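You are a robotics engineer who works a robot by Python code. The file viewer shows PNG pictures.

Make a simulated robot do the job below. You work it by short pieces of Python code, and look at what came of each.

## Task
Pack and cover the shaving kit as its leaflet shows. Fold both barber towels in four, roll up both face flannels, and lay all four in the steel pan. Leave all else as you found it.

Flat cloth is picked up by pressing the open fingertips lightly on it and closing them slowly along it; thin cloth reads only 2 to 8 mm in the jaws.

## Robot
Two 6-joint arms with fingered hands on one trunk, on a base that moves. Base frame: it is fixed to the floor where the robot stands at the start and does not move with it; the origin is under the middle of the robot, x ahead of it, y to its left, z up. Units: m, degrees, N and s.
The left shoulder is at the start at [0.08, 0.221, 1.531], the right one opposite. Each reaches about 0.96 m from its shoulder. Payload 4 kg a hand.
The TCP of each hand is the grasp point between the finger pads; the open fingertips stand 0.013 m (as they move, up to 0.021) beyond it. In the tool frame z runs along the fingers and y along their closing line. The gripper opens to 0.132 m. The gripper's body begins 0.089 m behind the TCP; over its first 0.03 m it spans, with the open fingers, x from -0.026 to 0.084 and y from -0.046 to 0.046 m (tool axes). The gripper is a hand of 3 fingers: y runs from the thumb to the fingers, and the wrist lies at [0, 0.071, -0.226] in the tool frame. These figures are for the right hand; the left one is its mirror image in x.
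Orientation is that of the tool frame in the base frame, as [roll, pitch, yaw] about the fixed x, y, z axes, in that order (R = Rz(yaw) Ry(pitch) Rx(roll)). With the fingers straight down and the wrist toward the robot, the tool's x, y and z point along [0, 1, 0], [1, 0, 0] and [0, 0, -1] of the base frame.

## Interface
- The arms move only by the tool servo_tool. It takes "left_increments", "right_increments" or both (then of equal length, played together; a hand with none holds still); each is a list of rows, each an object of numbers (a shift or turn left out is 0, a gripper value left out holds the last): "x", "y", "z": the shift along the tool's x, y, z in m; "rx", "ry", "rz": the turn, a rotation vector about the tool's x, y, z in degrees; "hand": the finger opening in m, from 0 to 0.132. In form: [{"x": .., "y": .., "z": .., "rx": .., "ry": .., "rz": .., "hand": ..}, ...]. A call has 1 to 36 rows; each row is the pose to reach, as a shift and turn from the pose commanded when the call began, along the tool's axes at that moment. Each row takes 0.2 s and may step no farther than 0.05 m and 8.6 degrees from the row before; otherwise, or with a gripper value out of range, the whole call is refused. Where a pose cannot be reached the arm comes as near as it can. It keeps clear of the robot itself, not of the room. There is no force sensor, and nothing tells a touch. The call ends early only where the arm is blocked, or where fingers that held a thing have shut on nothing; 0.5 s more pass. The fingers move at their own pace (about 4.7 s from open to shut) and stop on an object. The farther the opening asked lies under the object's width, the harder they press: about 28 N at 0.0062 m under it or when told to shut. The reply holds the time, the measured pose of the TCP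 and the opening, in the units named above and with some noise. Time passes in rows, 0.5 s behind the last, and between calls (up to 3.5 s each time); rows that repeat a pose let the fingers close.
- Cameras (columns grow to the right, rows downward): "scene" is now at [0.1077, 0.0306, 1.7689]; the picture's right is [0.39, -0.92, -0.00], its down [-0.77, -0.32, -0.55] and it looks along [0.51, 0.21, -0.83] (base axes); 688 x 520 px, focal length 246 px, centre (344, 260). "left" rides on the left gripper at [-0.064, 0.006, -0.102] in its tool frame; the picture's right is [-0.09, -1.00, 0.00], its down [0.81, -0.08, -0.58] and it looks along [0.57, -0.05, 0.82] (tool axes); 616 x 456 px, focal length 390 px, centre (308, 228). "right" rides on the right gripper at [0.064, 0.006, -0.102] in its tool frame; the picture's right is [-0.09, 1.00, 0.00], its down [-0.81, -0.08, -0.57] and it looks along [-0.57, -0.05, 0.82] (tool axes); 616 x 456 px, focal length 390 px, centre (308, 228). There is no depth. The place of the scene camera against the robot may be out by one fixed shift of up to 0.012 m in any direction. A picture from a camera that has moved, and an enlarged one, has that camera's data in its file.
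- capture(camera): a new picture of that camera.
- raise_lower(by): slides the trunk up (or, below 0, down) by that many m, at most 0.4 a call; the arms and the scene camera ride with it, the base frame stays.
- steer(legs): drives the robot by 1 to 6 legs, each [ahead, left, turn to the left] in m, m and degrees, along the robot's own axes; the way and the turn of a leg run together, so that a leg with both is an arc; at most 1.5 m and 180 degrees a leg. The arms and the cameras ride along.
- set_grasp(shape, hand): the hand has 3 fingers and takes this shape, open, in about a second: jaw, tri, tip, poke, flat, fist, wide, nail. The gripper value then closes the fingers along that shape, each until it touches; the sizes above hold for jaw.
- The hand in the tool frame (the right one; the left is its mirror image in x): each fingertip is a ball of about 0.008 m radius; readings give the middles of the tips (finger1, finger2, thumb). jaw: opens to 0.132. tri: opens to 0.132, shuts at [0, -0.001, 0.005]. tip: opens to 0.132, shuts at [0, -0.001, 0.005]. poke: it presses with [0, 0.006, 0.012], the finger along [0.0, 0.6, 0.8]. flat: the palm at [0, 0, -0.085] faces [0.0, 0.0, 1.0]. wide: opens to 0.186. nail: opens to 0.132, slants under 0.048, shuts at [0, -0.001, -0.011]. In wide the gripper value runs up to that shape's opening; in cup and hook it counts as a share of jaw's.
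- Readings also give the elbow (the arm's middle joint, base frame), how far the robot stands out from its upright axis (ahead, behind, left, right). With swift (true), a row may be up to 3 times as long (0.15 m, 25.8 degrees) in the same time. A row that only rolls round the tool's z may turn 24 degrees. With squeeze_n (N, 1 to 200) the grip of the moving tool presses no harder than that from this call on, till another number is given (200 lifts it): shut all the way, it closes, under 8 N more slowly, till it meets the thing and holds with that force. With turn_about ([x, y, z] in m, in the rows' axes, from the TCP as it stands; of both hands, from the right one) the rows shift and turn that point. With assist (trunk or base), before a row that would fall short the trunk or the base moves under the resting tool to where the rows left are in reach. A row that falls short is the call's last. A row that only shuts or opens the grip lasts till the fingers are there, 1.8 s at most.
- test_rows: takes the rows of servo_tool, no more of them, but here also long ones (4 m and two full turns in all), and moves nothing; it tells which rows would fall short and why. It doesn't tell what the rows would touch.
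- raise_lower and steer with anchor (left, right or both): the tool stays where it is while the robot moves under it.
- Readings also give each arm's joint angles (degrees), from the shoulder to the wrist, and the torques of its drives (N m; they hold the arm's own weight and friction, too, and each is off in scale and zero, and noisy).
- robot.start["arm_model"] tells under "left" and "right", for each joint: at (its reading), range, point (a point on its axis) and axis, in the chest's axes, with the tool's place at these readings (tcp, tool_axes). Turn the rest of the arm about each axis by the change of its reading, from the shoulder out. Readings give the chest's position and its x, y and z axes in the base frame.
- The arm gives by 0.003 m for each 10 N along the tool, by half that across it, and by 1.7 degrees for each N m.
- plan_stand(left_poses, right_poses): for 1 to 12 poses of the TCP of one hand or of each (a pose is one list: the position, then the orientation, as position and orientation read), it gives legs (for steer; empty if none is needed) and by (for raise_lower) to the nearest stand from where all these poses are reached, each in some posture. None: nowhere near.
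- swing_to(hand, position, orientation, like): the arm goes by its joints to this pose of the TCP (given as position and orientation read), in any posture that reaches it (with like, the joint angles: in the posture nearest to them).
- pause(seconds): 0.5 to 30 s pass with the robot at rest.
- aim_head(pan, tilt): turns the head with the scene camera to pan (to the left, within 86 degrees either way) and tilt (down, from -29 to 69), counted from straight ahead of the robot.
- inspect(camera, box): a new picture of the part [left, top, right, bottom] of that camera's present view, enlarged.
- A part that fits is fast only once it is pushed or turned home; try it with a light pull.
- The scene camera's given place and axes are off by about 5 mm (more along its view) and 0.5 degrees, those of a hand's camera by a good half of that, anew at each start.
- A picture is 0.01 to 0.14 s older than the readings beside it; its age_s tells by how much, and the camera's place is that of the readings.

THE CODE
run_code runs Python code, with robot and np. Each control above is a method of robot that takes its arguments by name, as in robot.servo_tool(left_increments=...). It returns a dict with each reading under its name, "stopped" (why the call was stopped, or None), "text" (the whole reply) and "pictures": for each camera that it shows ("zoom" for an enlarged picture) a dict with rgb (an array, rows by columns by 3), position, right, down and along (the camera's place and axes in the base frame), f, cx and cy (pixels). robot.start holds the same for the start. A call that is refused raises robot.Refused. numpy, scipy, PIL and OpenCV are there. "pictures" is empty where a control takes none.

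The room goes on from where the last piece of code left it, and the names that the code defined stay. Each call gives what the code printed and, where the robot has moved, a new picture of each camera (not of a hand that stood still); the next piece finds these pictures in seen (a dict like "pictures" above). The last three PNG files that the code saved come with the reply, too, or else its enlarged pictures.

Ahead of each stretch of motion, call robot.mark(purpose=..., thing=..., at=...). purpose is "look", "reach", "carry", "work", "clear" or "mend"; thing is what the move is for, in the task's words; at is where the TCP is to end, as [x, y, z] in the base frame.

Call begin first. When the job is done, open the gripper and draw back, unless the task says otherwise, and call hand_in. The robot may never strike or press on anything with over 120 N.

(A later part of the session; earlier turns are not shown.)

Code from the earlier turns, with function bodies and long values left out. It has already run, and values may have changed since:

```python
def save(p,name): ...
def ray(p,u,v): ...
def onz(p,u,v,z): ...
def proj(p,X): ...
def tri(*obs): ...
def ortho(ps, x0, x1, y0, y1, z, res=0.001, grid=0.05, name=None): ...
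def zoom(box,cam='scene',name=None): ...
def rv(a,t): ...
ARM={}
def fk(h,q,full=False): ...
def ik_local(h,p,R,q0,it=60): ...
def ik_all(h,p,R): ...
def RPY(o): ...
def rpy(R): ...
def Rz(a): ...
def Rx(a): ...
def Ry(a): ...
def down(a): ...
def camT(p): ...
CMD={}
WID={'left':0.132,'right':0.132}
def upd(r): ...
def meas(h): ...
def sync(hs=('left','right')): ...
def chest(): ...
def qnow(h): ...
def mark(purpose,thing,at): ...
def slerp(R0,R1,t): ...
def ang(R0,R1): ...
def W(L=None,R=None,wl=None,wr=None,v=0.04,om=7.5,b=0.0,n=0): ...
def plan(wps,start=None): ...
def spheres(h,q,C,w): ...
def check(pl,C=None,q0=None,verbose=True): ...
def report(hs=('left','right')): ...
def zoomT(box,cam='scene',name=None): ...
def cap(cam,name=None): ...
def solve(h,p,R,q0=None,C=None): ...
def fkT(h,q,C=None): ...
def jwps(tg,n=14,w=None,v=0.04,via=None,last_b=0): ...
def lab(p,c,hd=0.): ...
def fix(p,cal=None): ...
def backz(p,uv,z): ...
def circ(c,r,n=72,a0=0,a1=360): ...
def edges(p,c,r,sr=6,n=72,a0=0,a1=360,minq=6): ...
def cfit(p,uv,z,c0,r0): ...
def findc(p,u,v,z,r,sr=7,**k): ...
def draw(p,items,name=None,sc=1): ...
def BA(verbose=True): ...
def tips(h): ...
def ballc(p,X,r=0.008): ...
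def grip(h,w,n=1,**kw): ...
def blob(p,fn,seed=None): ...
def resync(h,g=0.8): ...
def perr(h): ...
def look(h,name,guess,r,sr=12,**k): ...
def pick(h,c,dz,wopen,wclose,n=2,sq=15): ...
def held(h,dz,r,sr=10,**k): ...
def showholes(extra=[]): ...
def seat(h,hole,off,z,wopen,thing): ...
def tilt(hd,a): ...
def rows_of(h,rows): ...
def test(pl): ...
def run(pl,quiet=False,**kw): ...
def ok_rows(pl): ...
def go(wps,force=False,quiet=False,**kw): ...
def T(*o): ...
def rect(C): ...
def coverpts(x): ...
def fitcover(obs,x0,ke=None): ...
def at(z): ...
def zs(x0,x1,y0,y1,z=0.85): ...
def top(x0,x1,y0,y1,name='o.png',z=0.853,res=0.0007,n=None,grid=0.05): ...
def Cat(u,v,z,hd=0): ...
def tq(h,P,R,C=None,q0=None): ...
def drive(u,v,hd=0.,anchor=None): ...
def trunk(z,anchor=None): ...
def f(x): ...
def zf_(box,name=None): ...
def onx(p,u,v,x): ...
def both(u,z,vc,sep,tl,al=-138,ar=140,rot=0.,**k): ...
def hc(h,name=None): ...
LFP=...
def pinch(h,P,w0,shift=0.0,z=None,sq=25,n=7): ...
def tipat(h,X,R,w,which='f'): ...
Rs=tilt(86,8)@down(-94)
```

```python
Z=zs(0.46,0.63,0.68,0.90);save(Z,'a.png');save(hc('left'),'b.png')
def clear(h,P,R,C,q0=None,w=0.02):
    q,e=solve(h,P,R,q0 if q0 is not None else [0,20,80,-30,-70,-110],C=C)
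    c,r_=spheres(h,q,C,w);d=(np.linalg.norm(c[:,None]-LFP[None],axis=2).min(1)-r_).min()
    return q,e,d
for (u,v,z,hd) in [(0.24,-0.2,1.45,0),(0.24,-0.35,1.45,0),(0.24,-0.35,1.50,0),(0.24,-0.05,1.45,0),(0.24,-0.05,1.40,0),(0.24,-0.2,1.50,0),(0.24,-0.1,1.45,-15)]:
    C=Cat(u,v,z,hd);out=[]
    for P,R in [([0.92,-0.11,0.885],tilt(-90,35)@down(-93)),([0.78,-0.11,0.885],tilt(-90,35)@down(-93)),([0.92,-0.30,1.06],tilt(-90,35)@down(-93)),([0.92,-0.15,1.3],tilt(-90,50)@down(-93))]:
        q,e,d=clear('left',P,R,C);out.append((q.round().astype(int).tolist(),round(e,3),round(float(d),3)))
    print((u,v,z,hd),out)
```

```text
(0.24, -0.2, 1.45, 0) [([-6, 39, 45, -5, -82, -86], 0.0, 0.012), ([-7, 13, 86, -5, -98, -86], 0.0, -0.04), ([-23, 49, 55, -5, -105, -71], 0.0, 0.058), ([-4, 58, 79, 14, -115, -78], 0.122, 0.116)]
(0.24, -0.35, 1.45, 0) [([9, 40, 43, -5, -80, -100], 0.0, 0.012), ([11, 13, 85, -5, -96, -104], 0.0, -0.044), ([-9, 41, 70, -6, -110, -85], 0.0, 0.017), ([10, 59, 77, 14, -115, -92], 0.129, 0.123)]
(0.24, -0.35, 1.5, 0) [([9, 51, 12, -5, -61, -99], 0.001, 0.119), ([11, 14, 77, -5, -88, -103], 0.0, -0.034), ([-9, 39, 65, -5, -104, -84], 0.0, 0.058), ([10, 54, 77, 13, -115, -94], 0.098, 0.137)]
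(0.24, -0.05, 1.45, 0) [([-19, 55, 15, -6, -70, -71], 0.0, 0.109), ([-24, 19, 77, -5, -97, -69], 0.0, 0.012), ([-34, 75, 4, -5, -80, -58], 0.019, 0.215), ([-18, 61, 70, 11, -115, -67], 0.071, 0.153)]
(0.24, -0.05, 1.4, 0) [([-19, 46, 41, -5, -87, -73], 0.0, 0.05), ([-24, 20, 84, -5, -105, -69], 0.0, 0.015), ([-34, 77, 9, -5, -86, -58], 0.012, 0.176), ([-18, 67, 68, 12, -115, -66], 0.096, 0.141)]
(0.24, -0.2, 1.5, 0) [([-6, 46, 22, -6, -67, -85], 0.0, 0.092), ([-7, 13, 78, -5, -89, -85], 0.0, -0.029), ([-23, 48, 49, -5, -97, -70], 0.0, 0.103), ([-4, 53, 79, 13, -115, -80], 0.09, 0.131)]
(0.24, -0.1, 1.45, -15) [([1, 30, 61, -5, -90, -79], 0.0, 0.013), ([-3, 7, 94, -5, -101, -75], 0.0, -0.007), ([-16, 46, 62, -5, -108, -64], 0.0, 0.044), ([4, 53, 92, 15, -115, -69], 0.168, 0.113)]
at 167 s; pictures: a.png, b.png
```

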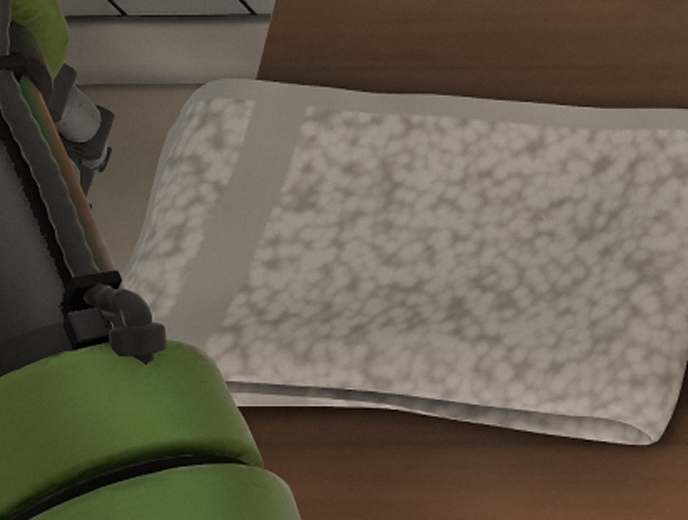

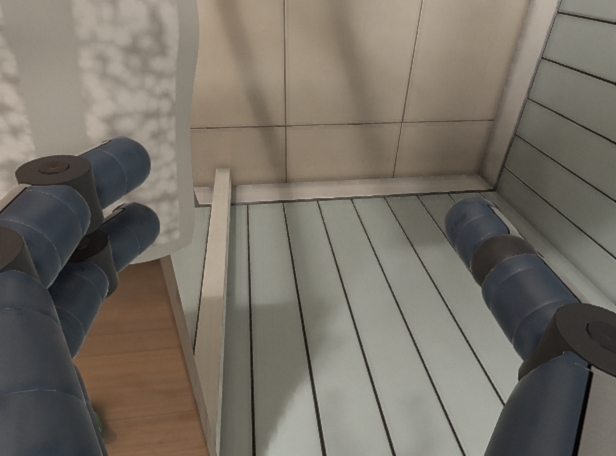

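```python
mark('mend','white barber towel',[0.555,0.90,0.85])
drive(0.07,0.57,anchor='left');trunk(1.44)
Rc1=tilt(-94,75)@down(-94)
go([W(L=([0.556,0.925,0.852],Rc1),wl=0.07)])
PL=hc('left');Z=zs(0.46,0.63,0.70,0.92);save(Z,'a.png')
```

```text
chest [0.0699 0.5677 1.5198] heading -0.6
left rows 11 ikerr 0.0001@9 qmin [  11    5   31  -38  -95 -138] qmax [  39   34   94   25  -88 -106] dq 17.0 leaf 0.810 tab -0.014
arm-arm 0.316
left p [0.5548 0.9245 0.848 ] err mm [-1.2 -0.5 -4. ] deg 0.7 w 0.0695 q [  39   32   35   24  -92 -137]
at 176 s; pictures: scene, right, left, a.png
```

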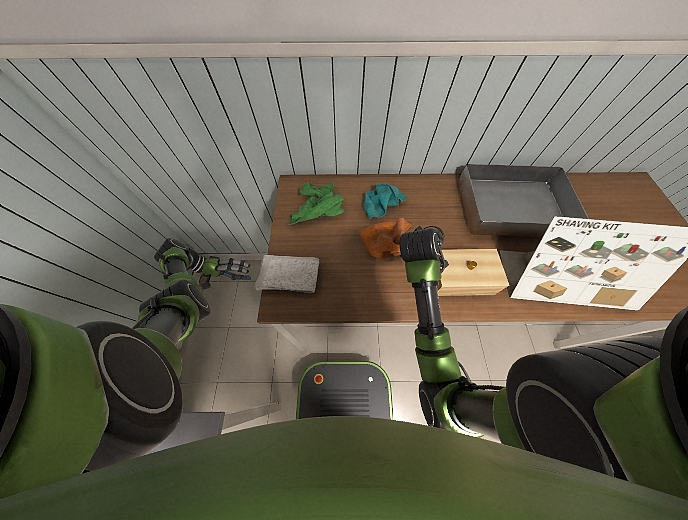

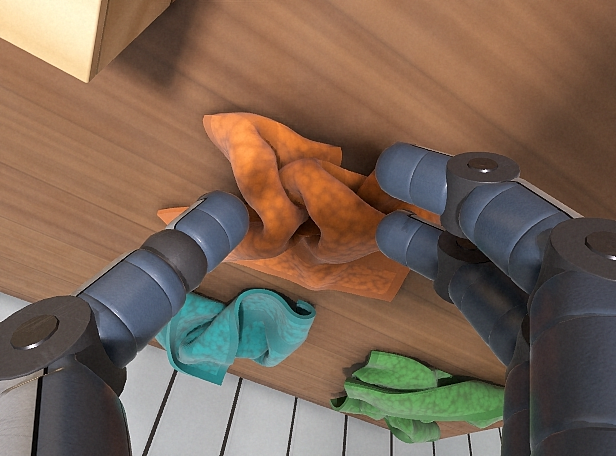

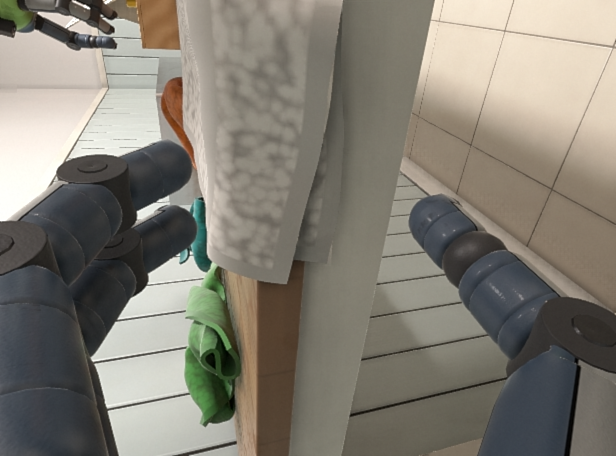

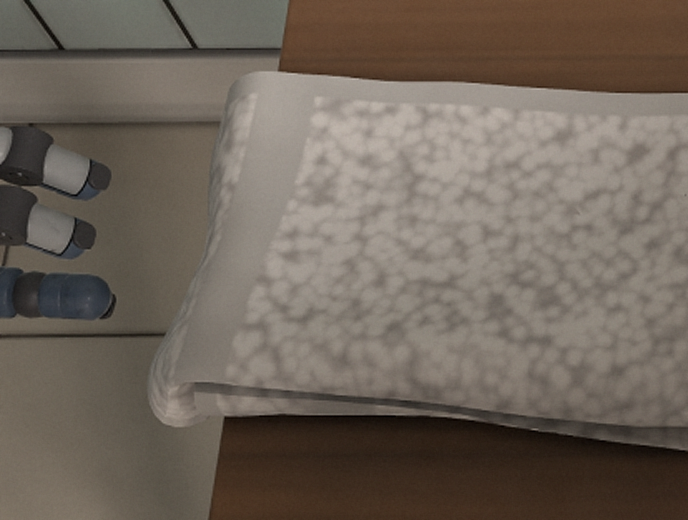

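```python
for U in (0.61,0.62):
    print(U,[onx(PL,u,v,U)[1:] for u,v in[(208,255),(225,268),(250,278),(287,283),(329,263),(300,261)]])
def ony(p,u,v,y):
    o,d=ray(p,u,v);return o+d*(y-o[1])/d[1]
print('table top edge',ony(PL,258,290,0.857),ony(PL,257,450,0.857),'underside',ony(PL,302,290,0.857),ony(PL,290,450,0.857))
print([onz(Z,u,v,z) for u,v,z in[(197,395,0.857),(197,412,0.852),(150,400,0.84),(165,425,0.825),(228,85,0.855),(280,72,0.85),(222,420,0.85),(270,200,0.866)]])
for u,v in[(338,0),(322,150),(300,240)]: print([ony(PL,u,v,y) for y in(0.875,0.885)])
print(tips('left'))
```

```text
0.61 [array([0.8613, 0.8758]), array([0.8736, 0.8687]), array([0.8835, 0.8582]), array([0.8905, 0.842 ]), array([0.8792, 0.8174]), array([0.8748, 0.8315])]
0.62 [array([0.8469, 0.8754]), array([0.8603, 0.8677]), array([0.8711, 0.8563]), array([0.8786, 0.8387]), array([0.8663, 0.812 ]), array([0.8616, 0.8272])]
table top edge [0.6407 0.857  0.8496] [0.8028 0.857  0.8494] underside [0.6451 0.857  0.8232] [0.8146 0.857  0.8221]
[array([0.4939, 0.8653, 0.857 ]), array([0.4894, 0.8662, 0.852 ]), array([0.4988, 0.8883, 0.84  ]), array([0.4948, 0.887 , 0.825 ]), array([0.6202, 0.8732, 0.855 ]), array([0.6284, 0.856 , 0.85  ]), array([0.487 , 0.8576, 0.85  ]), array([0.5662, 0.8468, 0.866 ])]
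[array([0.4953, 0.875 , 0.8247]), array([0.4952, 0.885 , 0.8283])]
[array([0.5515, 0.875 , 0.8254]), array([0.5477, 0.885 , 0.829 ])]
[array([0.5971, 0.875 , 0.8324]), array([0.5904, 0.885 , 0.8355])]
[[0.5414 0.9093 0.8887]
 [0.5656 0.9072 0.888 ]
 [0.5542 0.9324 0.8049]]
at 176 s; pictures: none, as the robot has not moved
```

```python
resync('left');PL0=PL
Rc1=tilt(-94,78)@down(-94)
go([W(L=(tipat('left',[0.553,0.89,0.796],Rc1,0.08,'t'),Rc1),wl=0.08,v=0.015)])
PL=hc('left','a.png')
```

```text
left rows 3 ikerr 0.0000@0 qmin [  36   30   34   26  -92 -137] qmax [  38   32   36   28  -92 -135] dq 1.0 leaf 0.896 tab -0.028
arm-arm 0.354
left p [0.5527 0.8837 0.8415] err mm [ 0.1 -0.2 -2.3] deg 0.8 w 0.0793 q [  36   29   38   28  -93 -135]
at 177 s; pictures: scene, left, a.png
```

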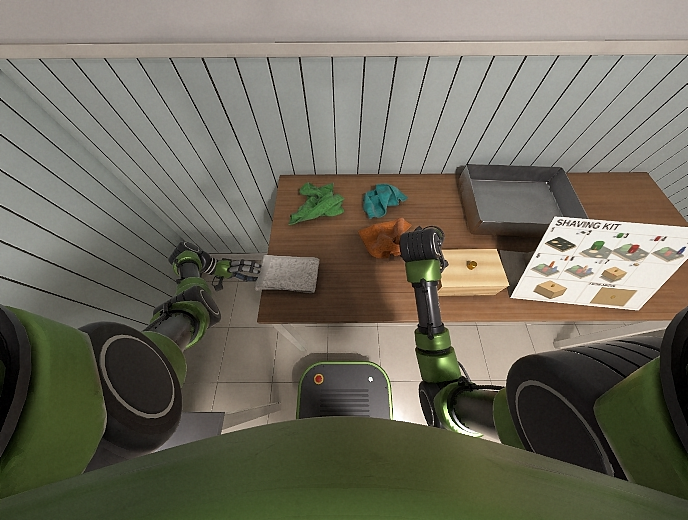

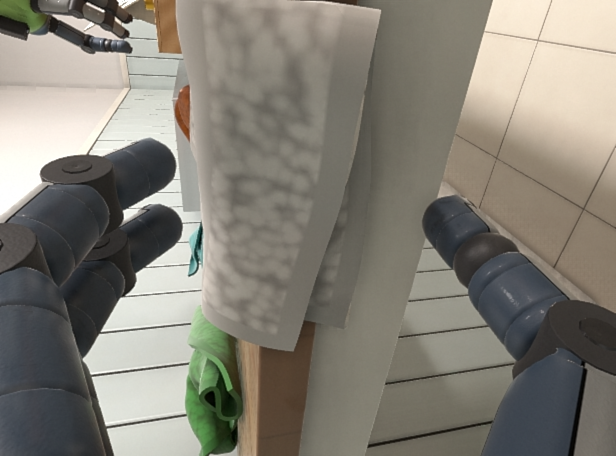

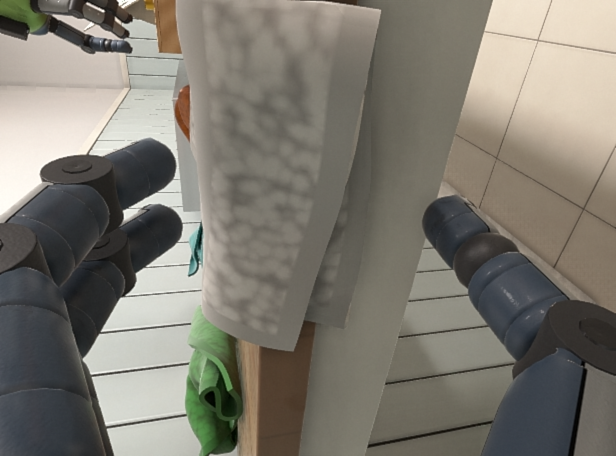

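```python
def line_u(obs):
    A=[];b=[]
    for p,u,v in obs:
        o,d=ray(p,u,v);n=np.array([-d[2],d[1]]);n/=np.linalg.norm(n);A.append(n);b.append(n@o[1:])
    return np.linalg.lstsq(np.array(A),np.array(b),rcond=None)[0]
print('apron low',line_u([(PL0,433,0),(PL0,376,290),(PL0,343,450),(PL,492,0),(PL,400,335),(PL,366,450)]))
print('top low',line_u([(PL0,302,290),(PL0,290,450),(PL,313,350),(PL,299,450)]))
print('outer',tri((PL0,287,283),(PL,293,351)),'inner',tri((PL0,329,263),(PL,344,328)))
print([ony(PL,370,160,y) for y in(0.862,0.87,0.878)],[ony(PL,381,10,y) for y in (0.88,0.888)],tips('left'))
```

```text
apron low [0.8387 0.7623]
top low [0.8685 0.8267]
outer (array([0.6184, 0.8805, 0.8393]), [0.0001, 0.0001]) inner (array([0.6104, 0.8787, 0.8175]), [0.0003, 0.0003])
[array([0.5425, 0.862 , 0.8118]), array([0.5393, 0.87  , 0.8154]), array([0.5362, 0.878 , 0.819 ])] [array([0.4941, 0.88  , 0.8242]), array([0.494 , 0.888 , 0.8275])] [[0.5405 0.8685 0.8874]
 [0.564  0.8675 0.8871]
 [0.5526 0.8902 0.7928]]
at 177 s; pictures: none, as the robot has not moved
```

```python
resync('left')
def tw(v,z,w,u=0.553,R=Rc1,**k): return W(L=(tipat('left',[u,v,z],R,w,'t'),R),wl=w,**k)
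go([tw(0.858,0.798,0.074,v=0.011,b=0.003),tw(0.860,0.809,0.062,n=2.2,b=0.02),tw(0.872,0.818,0.052,n=2,b=0.02),tw(0.884,0.833,0.036,n=3,b=0.02),tw(0.888,0.848,0.02,n=3)])
hc('left','a.png')
```

```text
Traceback (most recent call last):
  File "code71", line 4, in <module>
    go([tw(0.858,0.798,0.074,v=0.011,b=0.003),tw(0.860,0.809,0.062,n=2.2,b=0.02),tw(0.872,0.818,0.052,n=2,b=0.02),tw(0.884,0.833,0.036,n=3,b=0.02),tw(0.888,0.848,0.02,n=3)])
        ~~^^^^^^^^^^^^^^^^^^^^^^^^^^^^^^^^^^^
TypeError: tw() got multiple values for argument 'v'
at 177 s; pictures: none, as the robot has not moved
```

```python
def tw(y,z,w,u=0.553,R=Rc1,**k): return W(L=(tipat('left',[u,y,z],R,w,'t'),R),wl=w,**k)
go([tw(0.858,0.798,0.074,v=0.011,b=0.003),tw(0.860,0.809,0.062,n=2.2,b=0.02),tw(0.872,0.818,0.052,n=2,b=0.02),tw(0.884,0.833,0.036,n=3,b=0.02),tw(0.888,0.848,0.02,n=3)])
print(tips('left'));save(zs(0.46,0.63,0.72,0.94),'a.png')
```

```text
left rows 14 ikerr 0.0001@0 qmin [  34   25   39   28  -98 -134] qmax [  37   28   45   29  -93 -131] dq 3.0 leaf 0.866 tab -0.029
arm-arm 0.346
left p [0.5527 0.8882 0.8664] err mm [-0.3 -0.  -0. ] deg 0.6 w 0.0185 q [  37   26   48   28  -99 -132]
[[0.5398 0.8799 0.8811]
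 [0.5642 0.8789 0.8804]
 [0.5523 0.8883 0.8523]]
at 181 s; pictures: scene, left, a.png
```

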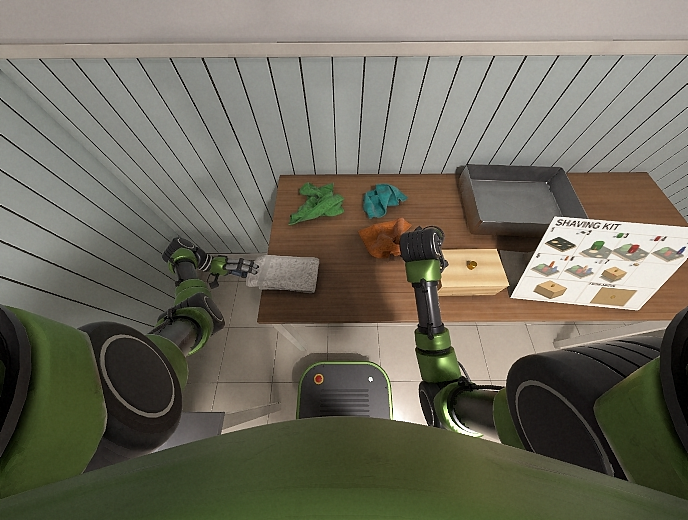

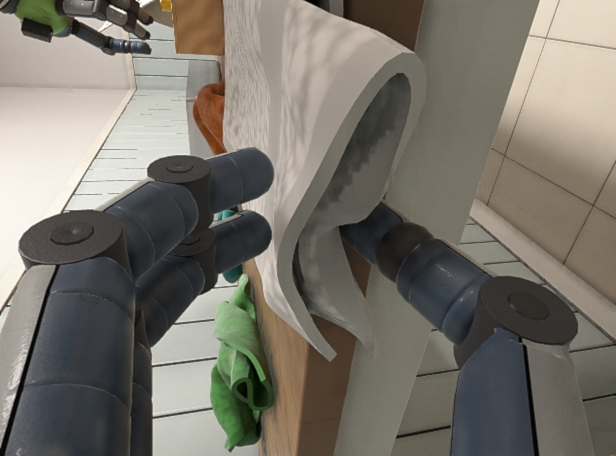

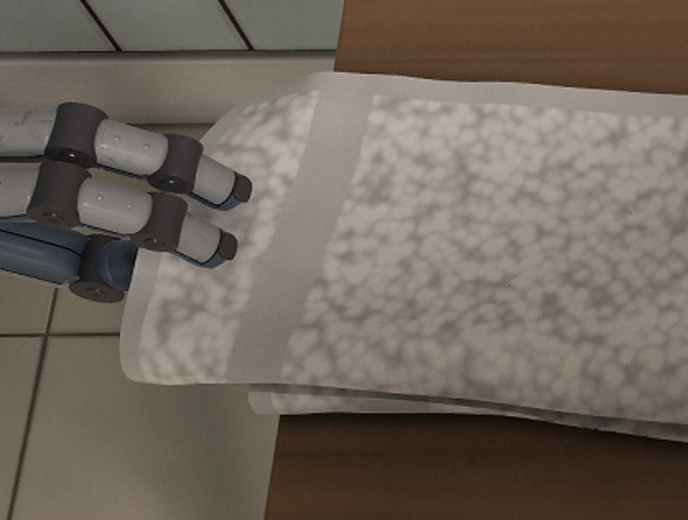

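```python
grip('left',0.0,n=2,squeeze_n=25);report(['left'])
def Rt(t,a=-94): return tilt(a,t)@down(a)
mark('mend','white barber towel',[0.546,0.836,0.886])
go([W(L=([0.553,0.872,0.91],Rt(66)),v=0.018,om=6,b=0.02),W(L=([0.548,0.77,0.985],Rt(45)),v=0.02,om=6,b=0.04),W(L=([0.540,0.655,0.99],Rt(30)),v=0.02,om=6),
    W(L=([0.543,0.76,0.97],Rt(35)),v=0.02,b=0.04),W(L=([0.546,0.825,0.91],Rt(42)),v=0.018,b=0.015),W(L=([0.546,0.836,0.886],Rt(42)),v=0.01)])
top(0.42,0.70,0.55,0.92,z=0.86)
```

```text
left p [0.5528 0.8879 0.8665] err mm [-0.2 -0.2  0.1] deg 0.5 w 0.0 q [  37   26   47   28  -99 -132]
left rows 28 ikerr 0.0489@14 qmin [ -11    6   58  -12 -115 -128] qmax [  35   22  113   26 -102  -89] dq 10.0 leaf 0.658 tab 0.020
arm-arm 0.216
left rows 28 ikerr 0.0489@14 qmin [ -11    6   58  -12 -115 -128] qmax [  35   22  113   26 -102  -89] dq 10.0 leaf 0.658 tab 0.020
arm-arm 0.216
Traceback (most recent call last):
  File "code73", line 5, in <module>
    go([W(L=([0.553,0.872,0.91],Rt(66)),v=0.018,om=6,b=0.02),W(L=([0.548,0.77,0.985],Rt(45)),v=0.02,om=6,b=0.04),W(L=([0.540,0.655,0.99],Rt(30)),v=0.02,om=6),
    ~~^^^^^^^^^^^^^^^^^^^^^^^^^^^^^^^^^^^^^^^^^^^^^^^^^^^^^^^^^^^^^^^^^^^^^^^^^^^^^^^^^^^^^^^^^^^^^^^^^^^^^^^^^^^^^^^^^^^^^^^^^^^^^^^^^^^^^^^^^^^^^^^^^^^^^^^^
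  File "code35", line 24, in go
    check(pl);raise RuntimeError('not in reach')
              ^^^^^^^^^^^^^^^^^^^^^^^^^^^^^^^^^^
RuntimeError: not in reach
at 183 s; pictures: scene, left
```

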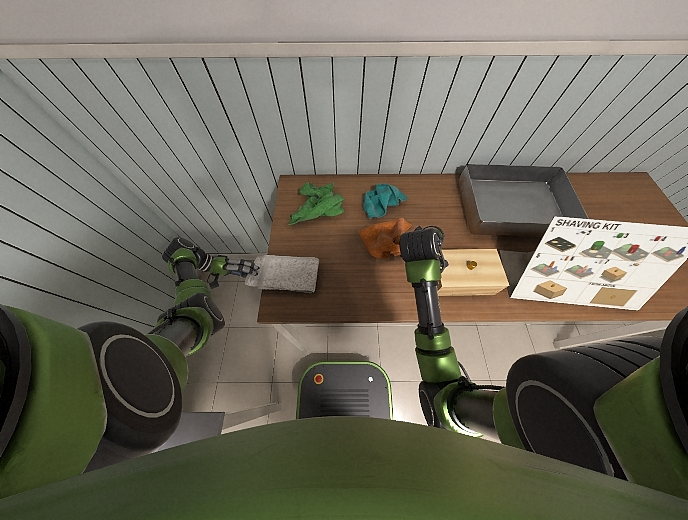

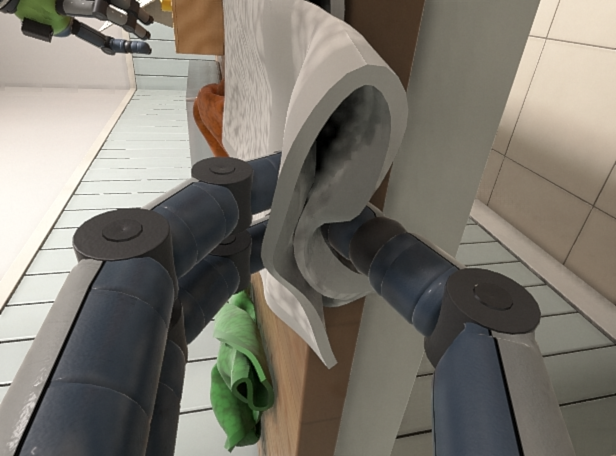

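```python
go([W(L=([0.553,0.872,0.91],Rt(66)),v=0.018,om=6,b=0.02),W(L=([0.548,0.77,0.985],Ry(-5)@Rt(45,-100)),v=0.02,om=6,b=0.04),W(L=([0.540,0.655,0.99],Ry(-10)@Rt(28,-105)),v=0.02,om=6),
    W(L=([0.543,0.76,0.97],Ry(-3)@Rt(35,-98)),v=0.02,b=0.04),W(L=([0.546,0.825,0.91],Rt(42)),v=0.018,b=0.015),W(L=([0.546,0.836,0.886],Rt(42)),v=0.01)])
top(0.42,0.70,0.55,0.92,z=0.86)
```

```text
left rows 28 ikerr 0.0002@27 qmin [ -13    4   58  -16 -113 -128] qmax [  35   22  118   26 -102  -97] dq 10.0 leaf 0.659 tab 0.020
arm-arm 0.201
left p [0.5461 0.8355 0.886 ] err mm [ 0.1 -0.5  0. ] deg 0.6 w 0.0 q [  20    7   94    2 -102 -113]
at 189 s; pictures: scene, left, o.png
```

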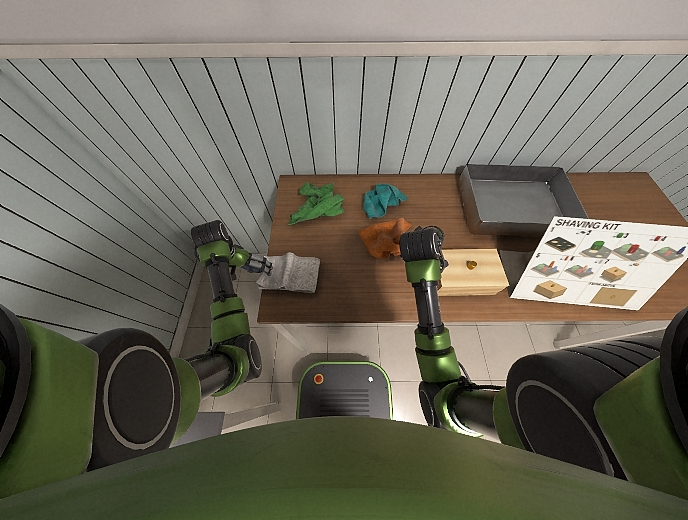

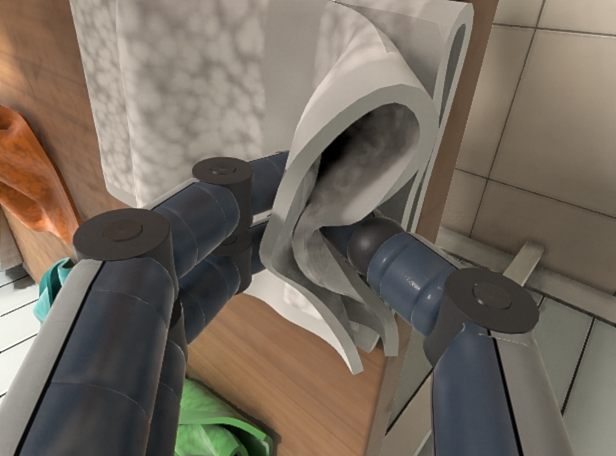

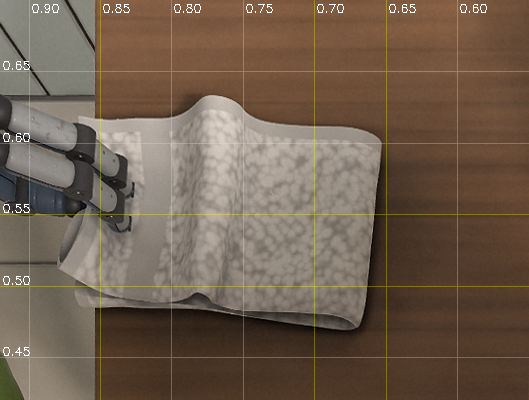

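```python
for P in ([0.54,0.67,1.08],[0.535,0.60,1.035]):
  for t_ in (0,20,40,60):
    print(P,t_,[(a,pt,tq('left',P,Ry(-pt)@Rt(t_,a),q0=qnow('left'))[0][4],tq('left',P,Ry(-pt)@Rt(t_,a),q0=qnow('left'))[1]) for a,pt in[(-115,0),(-125,0),(-135,0),(-115,10),(-125,10)]])
print([tq('left',P,Ry(-5)@Rt(25,-105),Cat(0.07,0.568,1.56),q0=qnow('left')) for P in ([0.54,0.67,1.08],[0.535,0.60,1.035])])
```

```text
[0.54, 0.67, 1.08] 0 [(-115, 0, -115, 0.06), (-125, 0, -115, 0.027), (-135, 0, -115, 0.0), (-115, 10, -115, 0.017), (-125, 10, -112, 0.0)]
[0.54, 0.67, 1.08] 20 [(-115, 0, -115, 0.107), (-125, 0, -115, 0.084), (-135, 0, -115, 0.064), (-115, 10, -115, 0.053), (-125, 10, -115, 0.032)]
[0.54, 0.67, 1.08] 40 [(-115, 0, -115, 0.126), (-125, 0, -115, 0.117), (-135, 0, -115, 0.109), (-115, 10, -115, 0.072), (-125, 10, -115, 0.069)]
[0.54, 0.67, 1.08] 60 [(-115, 0, -115, 0.113), (-125, 0, -115, 0.12), (-135, 0, -115, 0.126), (-115, 10, -115, 0.067), (-125, 10, -115, 0.081)]
[0.535, 0.6, 1.035] 0 [(-115, 0, -115, 0.053), (-125, 0, -115, 0.017), (-135, 0, -112, 0.0), (-115, 10, -115, 0.015), (-125, 10, -111, 0.0)]
[0.535, 0.6, 1.035] 20 [(-115, 0, -115, 0.071), (-125, 0, -115, 0.048), (-135, 0, -115, 0.026), (-115, 10, -115, 0.022), (-125, 10, -115, 0.0)]
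[0.535, 0.6, 1.035] 40 [(-115, 0, -115, 0.068), (-125, 0, -115, 0.061), (-135, 0, -115, 0.054), (-115, 10, -115, 0.018), (-125, 10, -115, 0.016)]
[0.535, 0.6, 1.035] 60 [(-115, 0, -115, 0.046), (-125, 0, -115, 0.055), (-135, 0, -115, 0.062), (-115, 10, -115, 0.003), (-125, 10, -115, 0.018)]
[([-13, 5, 112, -17, -111, -98], 0.0), ([-23, 5, 104, -17, -106, -87], 0.0)]
at 189 s; pictures: none, as the robot has not moved
```

```python
mark('mend','white barber towel',[0.546,0.836,0.886])
go([W(L=([0.543,0.765,0.93],Rt(28,-98)),v=0.022,om=6)],quiet=True);trunk(1.57)
go([W(L=([0.538,0.67,1.078],Ry(-5)@Rt(20,-104)),v=0.02,b=0.03),W(L=([0.534,0.60,1.03],Ry(-3)@Rt(15,-102)),v=0.016),
    W(L=([0.539,0.70,1.035],Rt(22,-100)),v=0.02,b=0.04),W(L=([0.543,0.79,0.97],Rt(35,-96)),v=0.02,b=0.03),W(L=([0.546,0.825,0.91],Rt(42)),v=0.018,b=0.015),W(L=([0.546,0.836,0.886],Rt(42)),v=0.01)])
top(0.42,0.70,0.55,0.92,z=0.86)
```

```text
left rows 29 ikerr 0.0002@27 qmin [ -27    3   68  -27 -110 -114] qmax [ 21  10 112   2 -79 -82] dq 4.0 leaf 0.586 tab 0.075
arm-arm 0.105
left p [0.5461 0.837  0.8872] err mm [0.1 1.  1.2] deg 0.4 w 0.0 q [  21    9   70    2  -80 -114]
at 199 s; pictures: scene, right, o.png
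```

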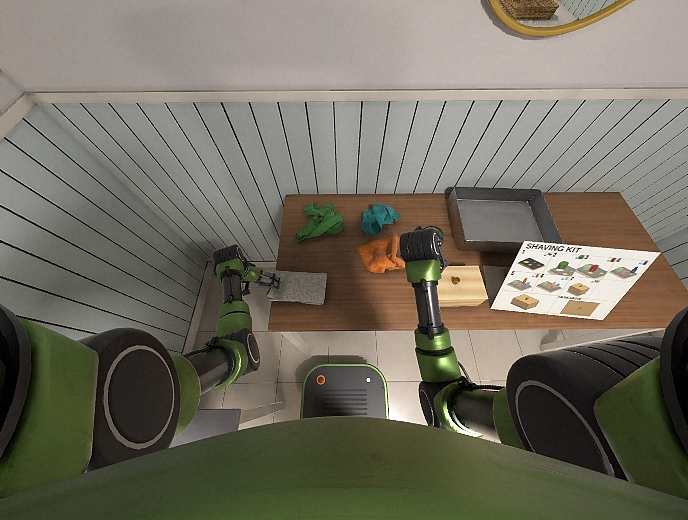

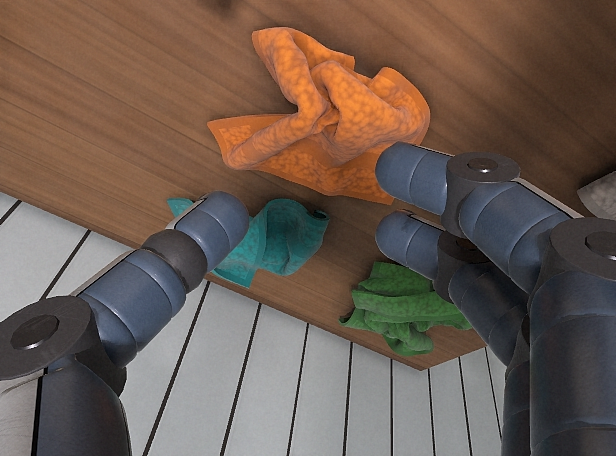

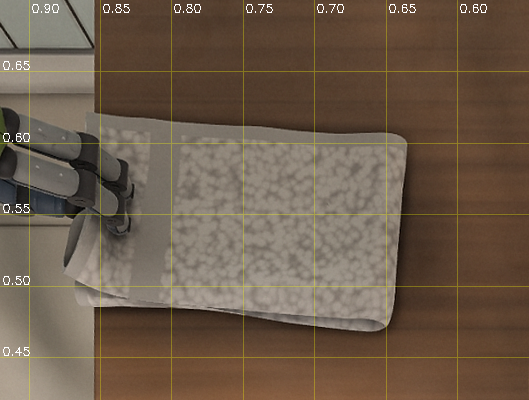

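```python
resync('left');R_=CMD['left'][1];th=tips('left')[2];print(th)
mark('clear','white barber towel',[0.546,0.90,0.88])
go([W(L=tipat('left',th+[0,0.004,-0.002],R_,0.035,'t'),wl=0.035,n=6,b=0.004),W(L=tipat('left',th+[0,0.055,-0.012],R_,0.06,'t'),wl=0.06,v=0.012)],quiet=True)
trunk(1.47,anchor='left')
top(0.42,0.70,0.55,0.92,z=0.86);report()
```

```text
[0.5472 0.8417 0.8771]
left p [0.5454 0.8712 0.8935] err mm [0. 0. 0.] deg 0.0 w 0.059 q [  25    9   88    2  -98 -118]
right p [0.5623 0.3354 1.011 ] err mm [0. 0. 0.] deg 0.0 w 0.0377 q [  -9   -6  124  -36  -82 -122]
at 204 s; pictures: scene, right, left, o.png
```

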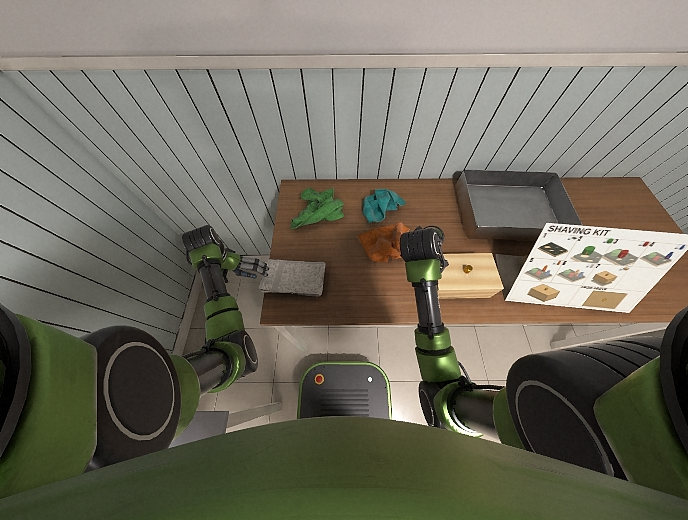

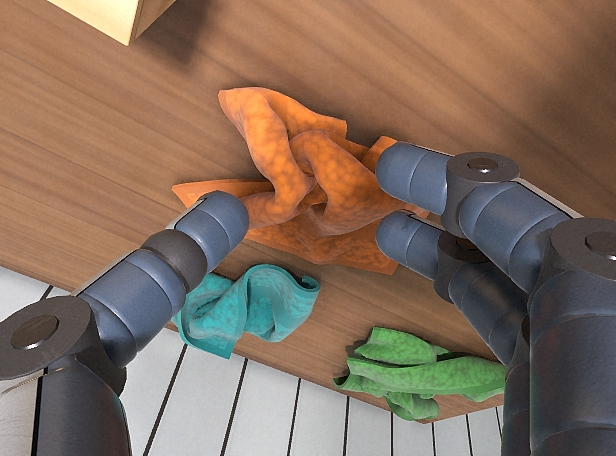

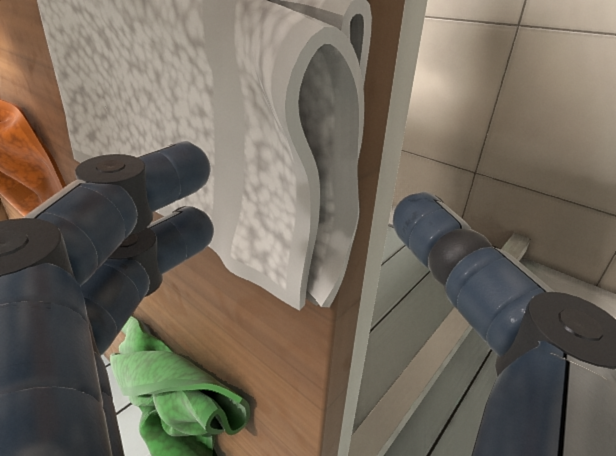

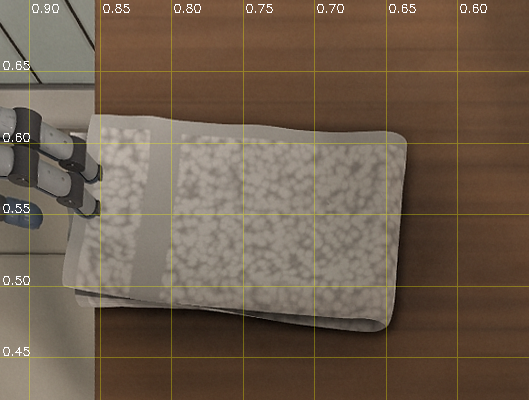

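```python
def fw(y,z,w,R,u=0.553,**k): return W(L=(tipat('left',[u,y,z],R,w,'f'),R),wl=w,**k)
mark('reach','white barber towel',tipat('left',[0.553,0.845,0.871],Rt(60),0.07))
go([fw(0.84,0.895,0.07,Rt(60),v=0.015,b=0.01),fw(0.816,0.885,0.07,Rt(60),v=0.01,b=0.004),fw(0.816,0.871,0.07,Rt(60),v=0.006)])
print(tips('left'))
go([fw(0.845,0.871,0.07,Rt(62),v=0.007)])
PL=hc('left');top(0.42,0.70,0.55,0.92,z=0.86);print(tips('left'))
```

```text
left rows 8 ikerr 0.0001@4 qmin [  27   12   61    7  -96 -124] qmax [  30   17   80   17  -88 -120] dq 9.0 leaf 0.840 tab -0.002
arm-arm 0.328
left p [0.5547 0.8416 0.8371] err mm [-0.1 -0.2  0.8] deg 0.4 w 0.0705 q [  28   16   61   17  -89 -124]
[[0.5412 0.8168 0.8724]
 [0.565  0.8149 0.8728]
 [0.556  0.86   0.7974]]
left rows 4 ikerr 0.0002@0 qmin [  29   17   54   17  -88 -128] qmax [  31   20   59   18  -87 -124] dq 2.0 leaf 0.847 tab -0.007
arm-arm 0.335
left p [0.5543 0.869  0.8354] err mm [-0.4 -0.6  0. ] deg 0.6 w 0.071 q [  32   20   54   18  -88 -128]
[[0.541  0.8456 0.8717]
 [0.5648 0.8437 0.872 ]
 [0.5554 0.8859 0.7951]]
at 207 s; pictures: scene, left, o.png
```

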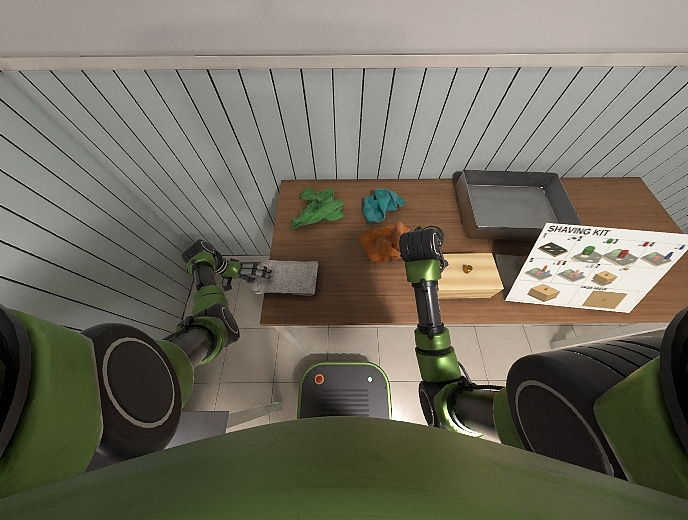

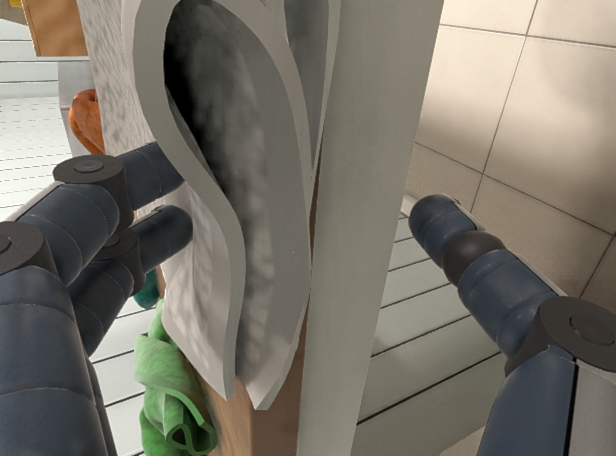

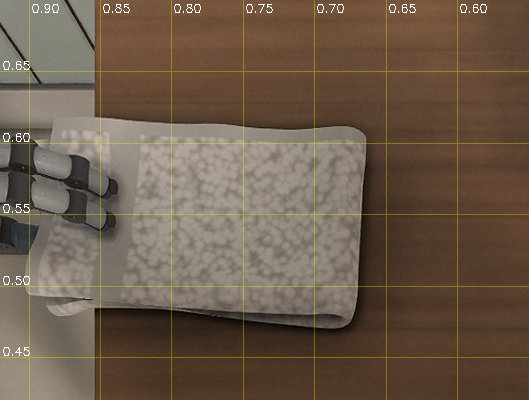

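```python
R7=Rt(72)
go([tw(0.882,0.803,0.07,R=Rt(66),v=0.008,b=0.01),tw(0.868,0.812,0.062,R=R7,v=0.008,b=0.006),tw(0.871,0.828,0.046,R=R7,n=3,b=0.02),tw(0.879,0.843,0.026,R=R7,n=4)])
print(tips('left'));hc('left','a.png')
go([W(L=CMD['left'][0]+[0,-0.001,-0.004],wl=0.0,n=5),W(wl=0.0,n=1)],squeeze_n=25)
```

```text
left rows 10 ikerr 0.0000@4 qmin [  32   21   46   20  -92 -132] qmax [  35   25   52   25  -89 -129] dq 4.0 leaf 0.870 tab -0.009
arm-arm 0.342
left p [0.5524 0.8764 0.8638] err mm [-0.5  0.  -0.4] deg 0.4 w 0.0255 q [  35   24   47   25  -93 -132]
[[0.54   0.8664 0.8814]
 [0.5632 0.864  0.8818]
 [0.5524 0.8793 0.8433]]
left rows 6 ikerr 0.0000@0 qmin [  34   25   46   25  -92 -132] qmax [  35   25   47   25  -91 -132] dq 0.0 leaf 0.890 tab -0.000
arm-arm 0.347
left p [0.5527 0.8755 0.8599] err mm [-0.1  0.2 -0.3] deg 0.6 w 0.0177 q [  35   25   46   25  -92 -132]
at 212 s; pictures: scene, left, a.png
```

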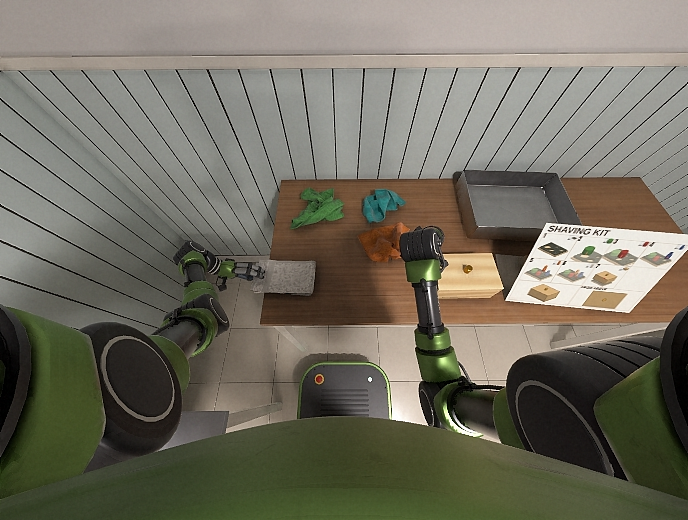

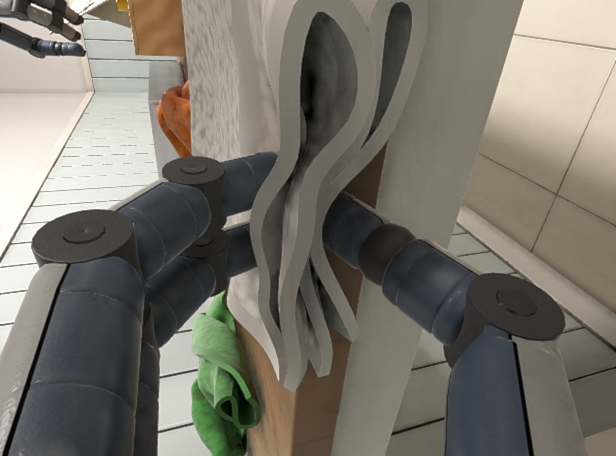

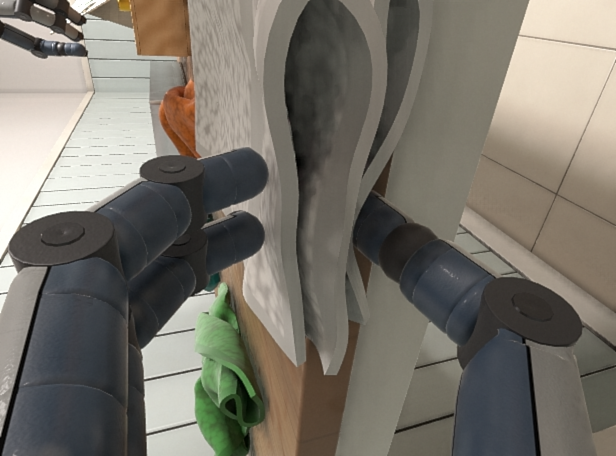

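```python
def elbow_ok(h,q):
    p,R,pts,axs=fk(h,q,True);e=pts[2];return abs(e[1])>0.185 or e[0]>0.2
def score(h,poses,C,q0=None):
    m=9;dm=9;q=q0
    for P,R in poses:
        q,e,d=clear(h,P,R,C,q)
        if e>0.001 or not elbow_ok(h,q): return -1,-1
        rg=ARM[h]['rng'].astype(float).copy();rg[2,0]=15
        m=min(m,np.minimum(q-rg[:,0],rg[:,1]-q).min());dm=min(dm,d)
    return m,dm
def panposes(u): return [([u,-0.20,1.19],Ry(-14)@Rt(15,-100)),([u,-0.31,1.08],Ry(-4)@Rt(15,-96)),([u,-0.22,0.98],Rt(22,-93)),([u,-0.12,0.885],Rt(30,-93)),([u,-0.06,0.90],Rt(30,-93))]
for uu in (0.92,0.78):
  res=[]
  for hd in (0,-15):
    for u in (0.08,0.14,0.2,0.25):
      for v in (-0.45,-0.35,-0.25,-0.15,-0.05):
        for z in (1.45,1.50,1.54,1.58):
            m,d=score('left',panposes(uu),Cat(u,v,z,hd))
            if m>0: res.append((round(min(m/200,d),3),u,v,z,hd,round(m),round(float(d),3)))
  print(uu,sorted(res,reverse=True)[:8])
```

```text
0.92 [(np.float64(0.022), 0.25, -0.35, 1.58, -15, 4, 0.075), (np.float64(0.021), 0.25, -0.25, 1.58, -15, 4, 0.084), (np.float64(0.012), 0.25, -0.35, 1.54, -15, 2, 0.042), (np.float64(0.011), 0.2, -0.35, 1.5, -15, 2, 0.039), (np.float64(0.01), 0.25, -0.35, 1.5, 0, 2, 0.045), (np.float64(0.004), 0.25, -0.45, 1.5, -15, 1, 0.004), (np.float64(0.002), 0.25, -0.25, 1.5, 0, 0, 0.06), (np.float64(0.001), 0.2, -0.25, 1.5, -15, 0, 0.053)]
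0.78 [(np.float64(0.04), 0.2, -0.45, 1.58, 0, 8, 0.047), (np.float64(0.026), 0.2, -0.45, 1.58, -15, 6, 0.026), (np.float64(0.026), 0.14, -0.35, 1.58, -15, 5, 0.036), (np.float64(0.025), 0.08, -0.35, 1.54, -15, 5, 0.047), (np.float64(0.022), 0.25, -0.45, 1.58, 0, 5, 0.022), (np.float64(0.02), 0.14, -0.45, 1.54, -15, 4, 0.02), (np.float64(0.019), 0.2, -0.35, 1.58, 0, 4, 0.03), (np.float64(0.018), 0.14, -0.35, 1.54, 0, 4, 0.036)]
at 212 s; pictures: none, as the robot has not moved
```

```python
def panposes(u): return [([u,-0.10,1.18],Ry(-22)@Rt(8,-108)),([u,-0.25,1.17],Ry(-22)@Rt(8,-108)),([u,-0.31,1.075],Ry(-10)@Rt(12,-100)),([u,-0.22,0.98],Ry(-4)@Rt(22,-95)),([u,-0.12,0.885],Rt(30,-93)),([u,-0.06,0.90],Rt(30,-93))]
for uu,C in [(0.92,(0.25,-0.30,1.52,0)),(0.92,(0.24,-0.2,1.47,0)),(0.92,(0.23,-0.15,1.47,-10)),(0.92,(0.22,-0.1,1.48,-20)),(0.78,(0.1,-0.3,1.52,0)),(0.78,(0.12,-0.2,1.52,0)),(0.78,(0.14,-0.1,1.5,0))]:
    print(uu,C)
    for P,R in panposes(uu):
        q,e,d=clear('left',P,R,Cat(*C));print('   ',q.round().astype(int),round(e,3),round(float(d),3))
```

```text
0.92 (0.25, -0.3, 1.52, 0)
    [  -7   28  101  -34  -98 -110] 0.0 0.045
    [ -23   32   92  -41 -102  -96] 0.0 0.054
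    [ -25   39   67  -32 -102  -81] 0.0 0.075
    [-12  35  57 -19 -91 -83] 0.0 0.06
    [  1  49  15 -11 -63 -89] 0.0 0.126
    [  7  45  26 -11 -69 -96] 0.0 0.104
0.92 (0.24, -0.2, 1.47, 0)
    [ -17   36   96  -40 -106 -105] 0.0 0.022
    [ -31   43   80  -45 -107  -90] 0.0 0.05
    [ -32   52   50  -32 -103  -73] 0.0 0.092
    [-21  43  51 -19 -96 -75] 0.0 0.047
    [ -8  44  34 -10 -79 -83] 0.0 0.049
    [ -3  40  42 -10 -83 -89] 0.0 0.039
0.92 (0.23, -0.15, 1.47, -10)
    [ -12   34  100  -43 -109 -104] 0.0 0.01
    [ -25   43   81  -46 -109  -88] 0.0 0.045
    [ -26   51   52  -32 -106  -70] 0.0 0.087
    [-14  41  56 -19 -99 -73] 0.0 0.033
    [ -2  37  46 -10 -85 -80] 0.0 0.022
    [  4  34  53 -10 -88 -86] 0.0 0.025
0.92 (0.22, -0.1, 1.48, -20)
    [  -6   32  102  -45 -111 -101] 0.0 0.009
    [ -19   42   81  -47 -111  -86] 0.0 0.049
    [ -19   50   52  -32 -107  -67] 0.0 0.094
    [  -8   39   58  -19 -100  -69] 0.0 0.034
    [  5  34  50 -10 -86 -77] 0.0 0.024
    [ 11  30  59 -10 -90 -84] 0.0 0.032
0.78 (0.1, -0.3, 1.52, 0)
    [  -6   29   99  -34  -97 -109] 0.0 0.134
    [ -22   33   89  -41 -101  -96] 0.0 0.134
    [ -24   40   63  -32 -101  -80] 0.0 0.113
    [-12  37  53 -19 -89 -83] 0.0 0.065
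    [  1  47  18 -11 -65 -90] 0.012 0.043
    [  7  50  16 -11 -64 -95] 0.003 0.054
0.78 (0.12, -0.2, 1.52, 0)
    [ -18   29   98  -40 -102 -102] 0.0 0.132
    [ -32   37   82  -44 -104  -87] 0.0 0.14
    [ -33   47   51  -31 -101  -70] 0.0 0.116
    [-21  40  50 -19 -91 -73] 0.0 0.071
    [ -9  45  22 -11 -69 -80] 0.0 0.04
    [ -3  39  36 -10 -76 -88] 0.0 0.033
0.78 (0.14, -0.1, 1.5, 0)
    [ -29   34   95  -45 -109  -95] 0.0 0.123
    [ -41   46   70  -46 -107  -79] 0.0 0.147
    [-41  62  26 -30 -95 -57] 0.0 0.116
    [-30  46  41 -18 -92 -64] 0.0 0.077
    [-18  42  32 -10 -77 -72] 0.0 0.025
    [-13  35  47 -10 -84 -79] 0.0 0.032
at 212 s; pictures: none, as the robot has not moved
```

```python
def drive_check(u,v,z=None,qs=None):
    c,Rc=chest();d=9
    for s in np.linspace(0,1,25):
        C=(np.array([c[0]+s*(u-c[0]),c[1]+s*(v-c[1]),z or c[2]]),Rc)
        for h in('left','right'):
            S,r_=spheres(h,(qs or {}).get(h,qnow(h)),C,max(WID[h],0.02));d=min(d,(np.linalg.norm(S[:,None]-LFP[None],axis=2).min(1)-r_).min())
    return d
c0=chest()[0]
Pl=np.array([c0[0]+0.67,c0[1]+0.15,1.145]);Pr=np.array([c0[0]+0.56,c0[1]-0.30,1.235])
Rr=Ry(-45)@down(135)
wp=[W(L=([0.555,0.868,0.91],Rt(60)),R=CMD['right'][0]+[0.005,0,0.02],v=0.016,om=6,b=0.02),W(L=([0.58,0.80,1.02],Ry(-10)@Rt(30,-104)),R=([0.59,0.31,1.13],Ry(-32)@down(132)),v=0.024,b=0.05),
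    W(L=(Pl,Ry(-22)@Rt(8,-108)),R=(Pr,Rr),v=0.026)]
pl=plan(wp);check(pl);print(drive_check(0.25,-0.28,1.51,check.q),ok_rows(pl))
```

```text
left rows 18 ikerr 0.0001@0 qmin [ -12    9   56  -37 -107 -128] qmax [  33   30  112   22  -95 -107] dq 9.0 leaf 0.694 tab 0.022
right rows 18 ikerr 0.0001@2 qmin [  -9   -5  124  -36  -84 -136] qmax [   5    4  141  -23  -70 -122] dq 2.0 leaf 0.287 tab 0.179
arm-arm 0.295
0.03733198869850762 True
at 212 s; pictures: scene
```

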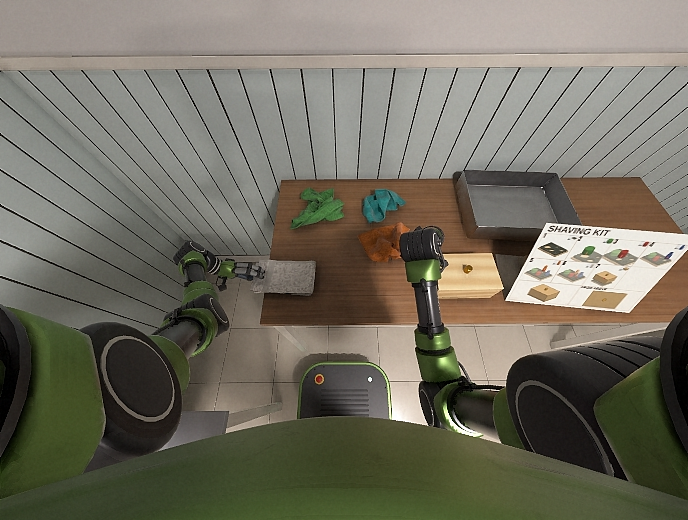

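```python
mark('carry','white barber towel',[0.92,-0.12,0.885])
go(pl,quiet=True);trunk(1.54);report()
save(zoomT([230,130,370,260]),'a.png');print(drive_check(0.25,-0.28))
```

```text
left p [0.7399 0.7189 1.2141] err mm [0. 0. 0.] deg 0.0 w 0.0152 q [ -11   29  102  -37 -102 -107]
right p [0.6295 0.2674 1.3032] err mm [0. 0. 0.] deg 0.0 w 0.0377 q [   5    4  142  -23  -71 -136]
0.06361678225646486
at 218 s; pictures: scene, right, left, a.png
```

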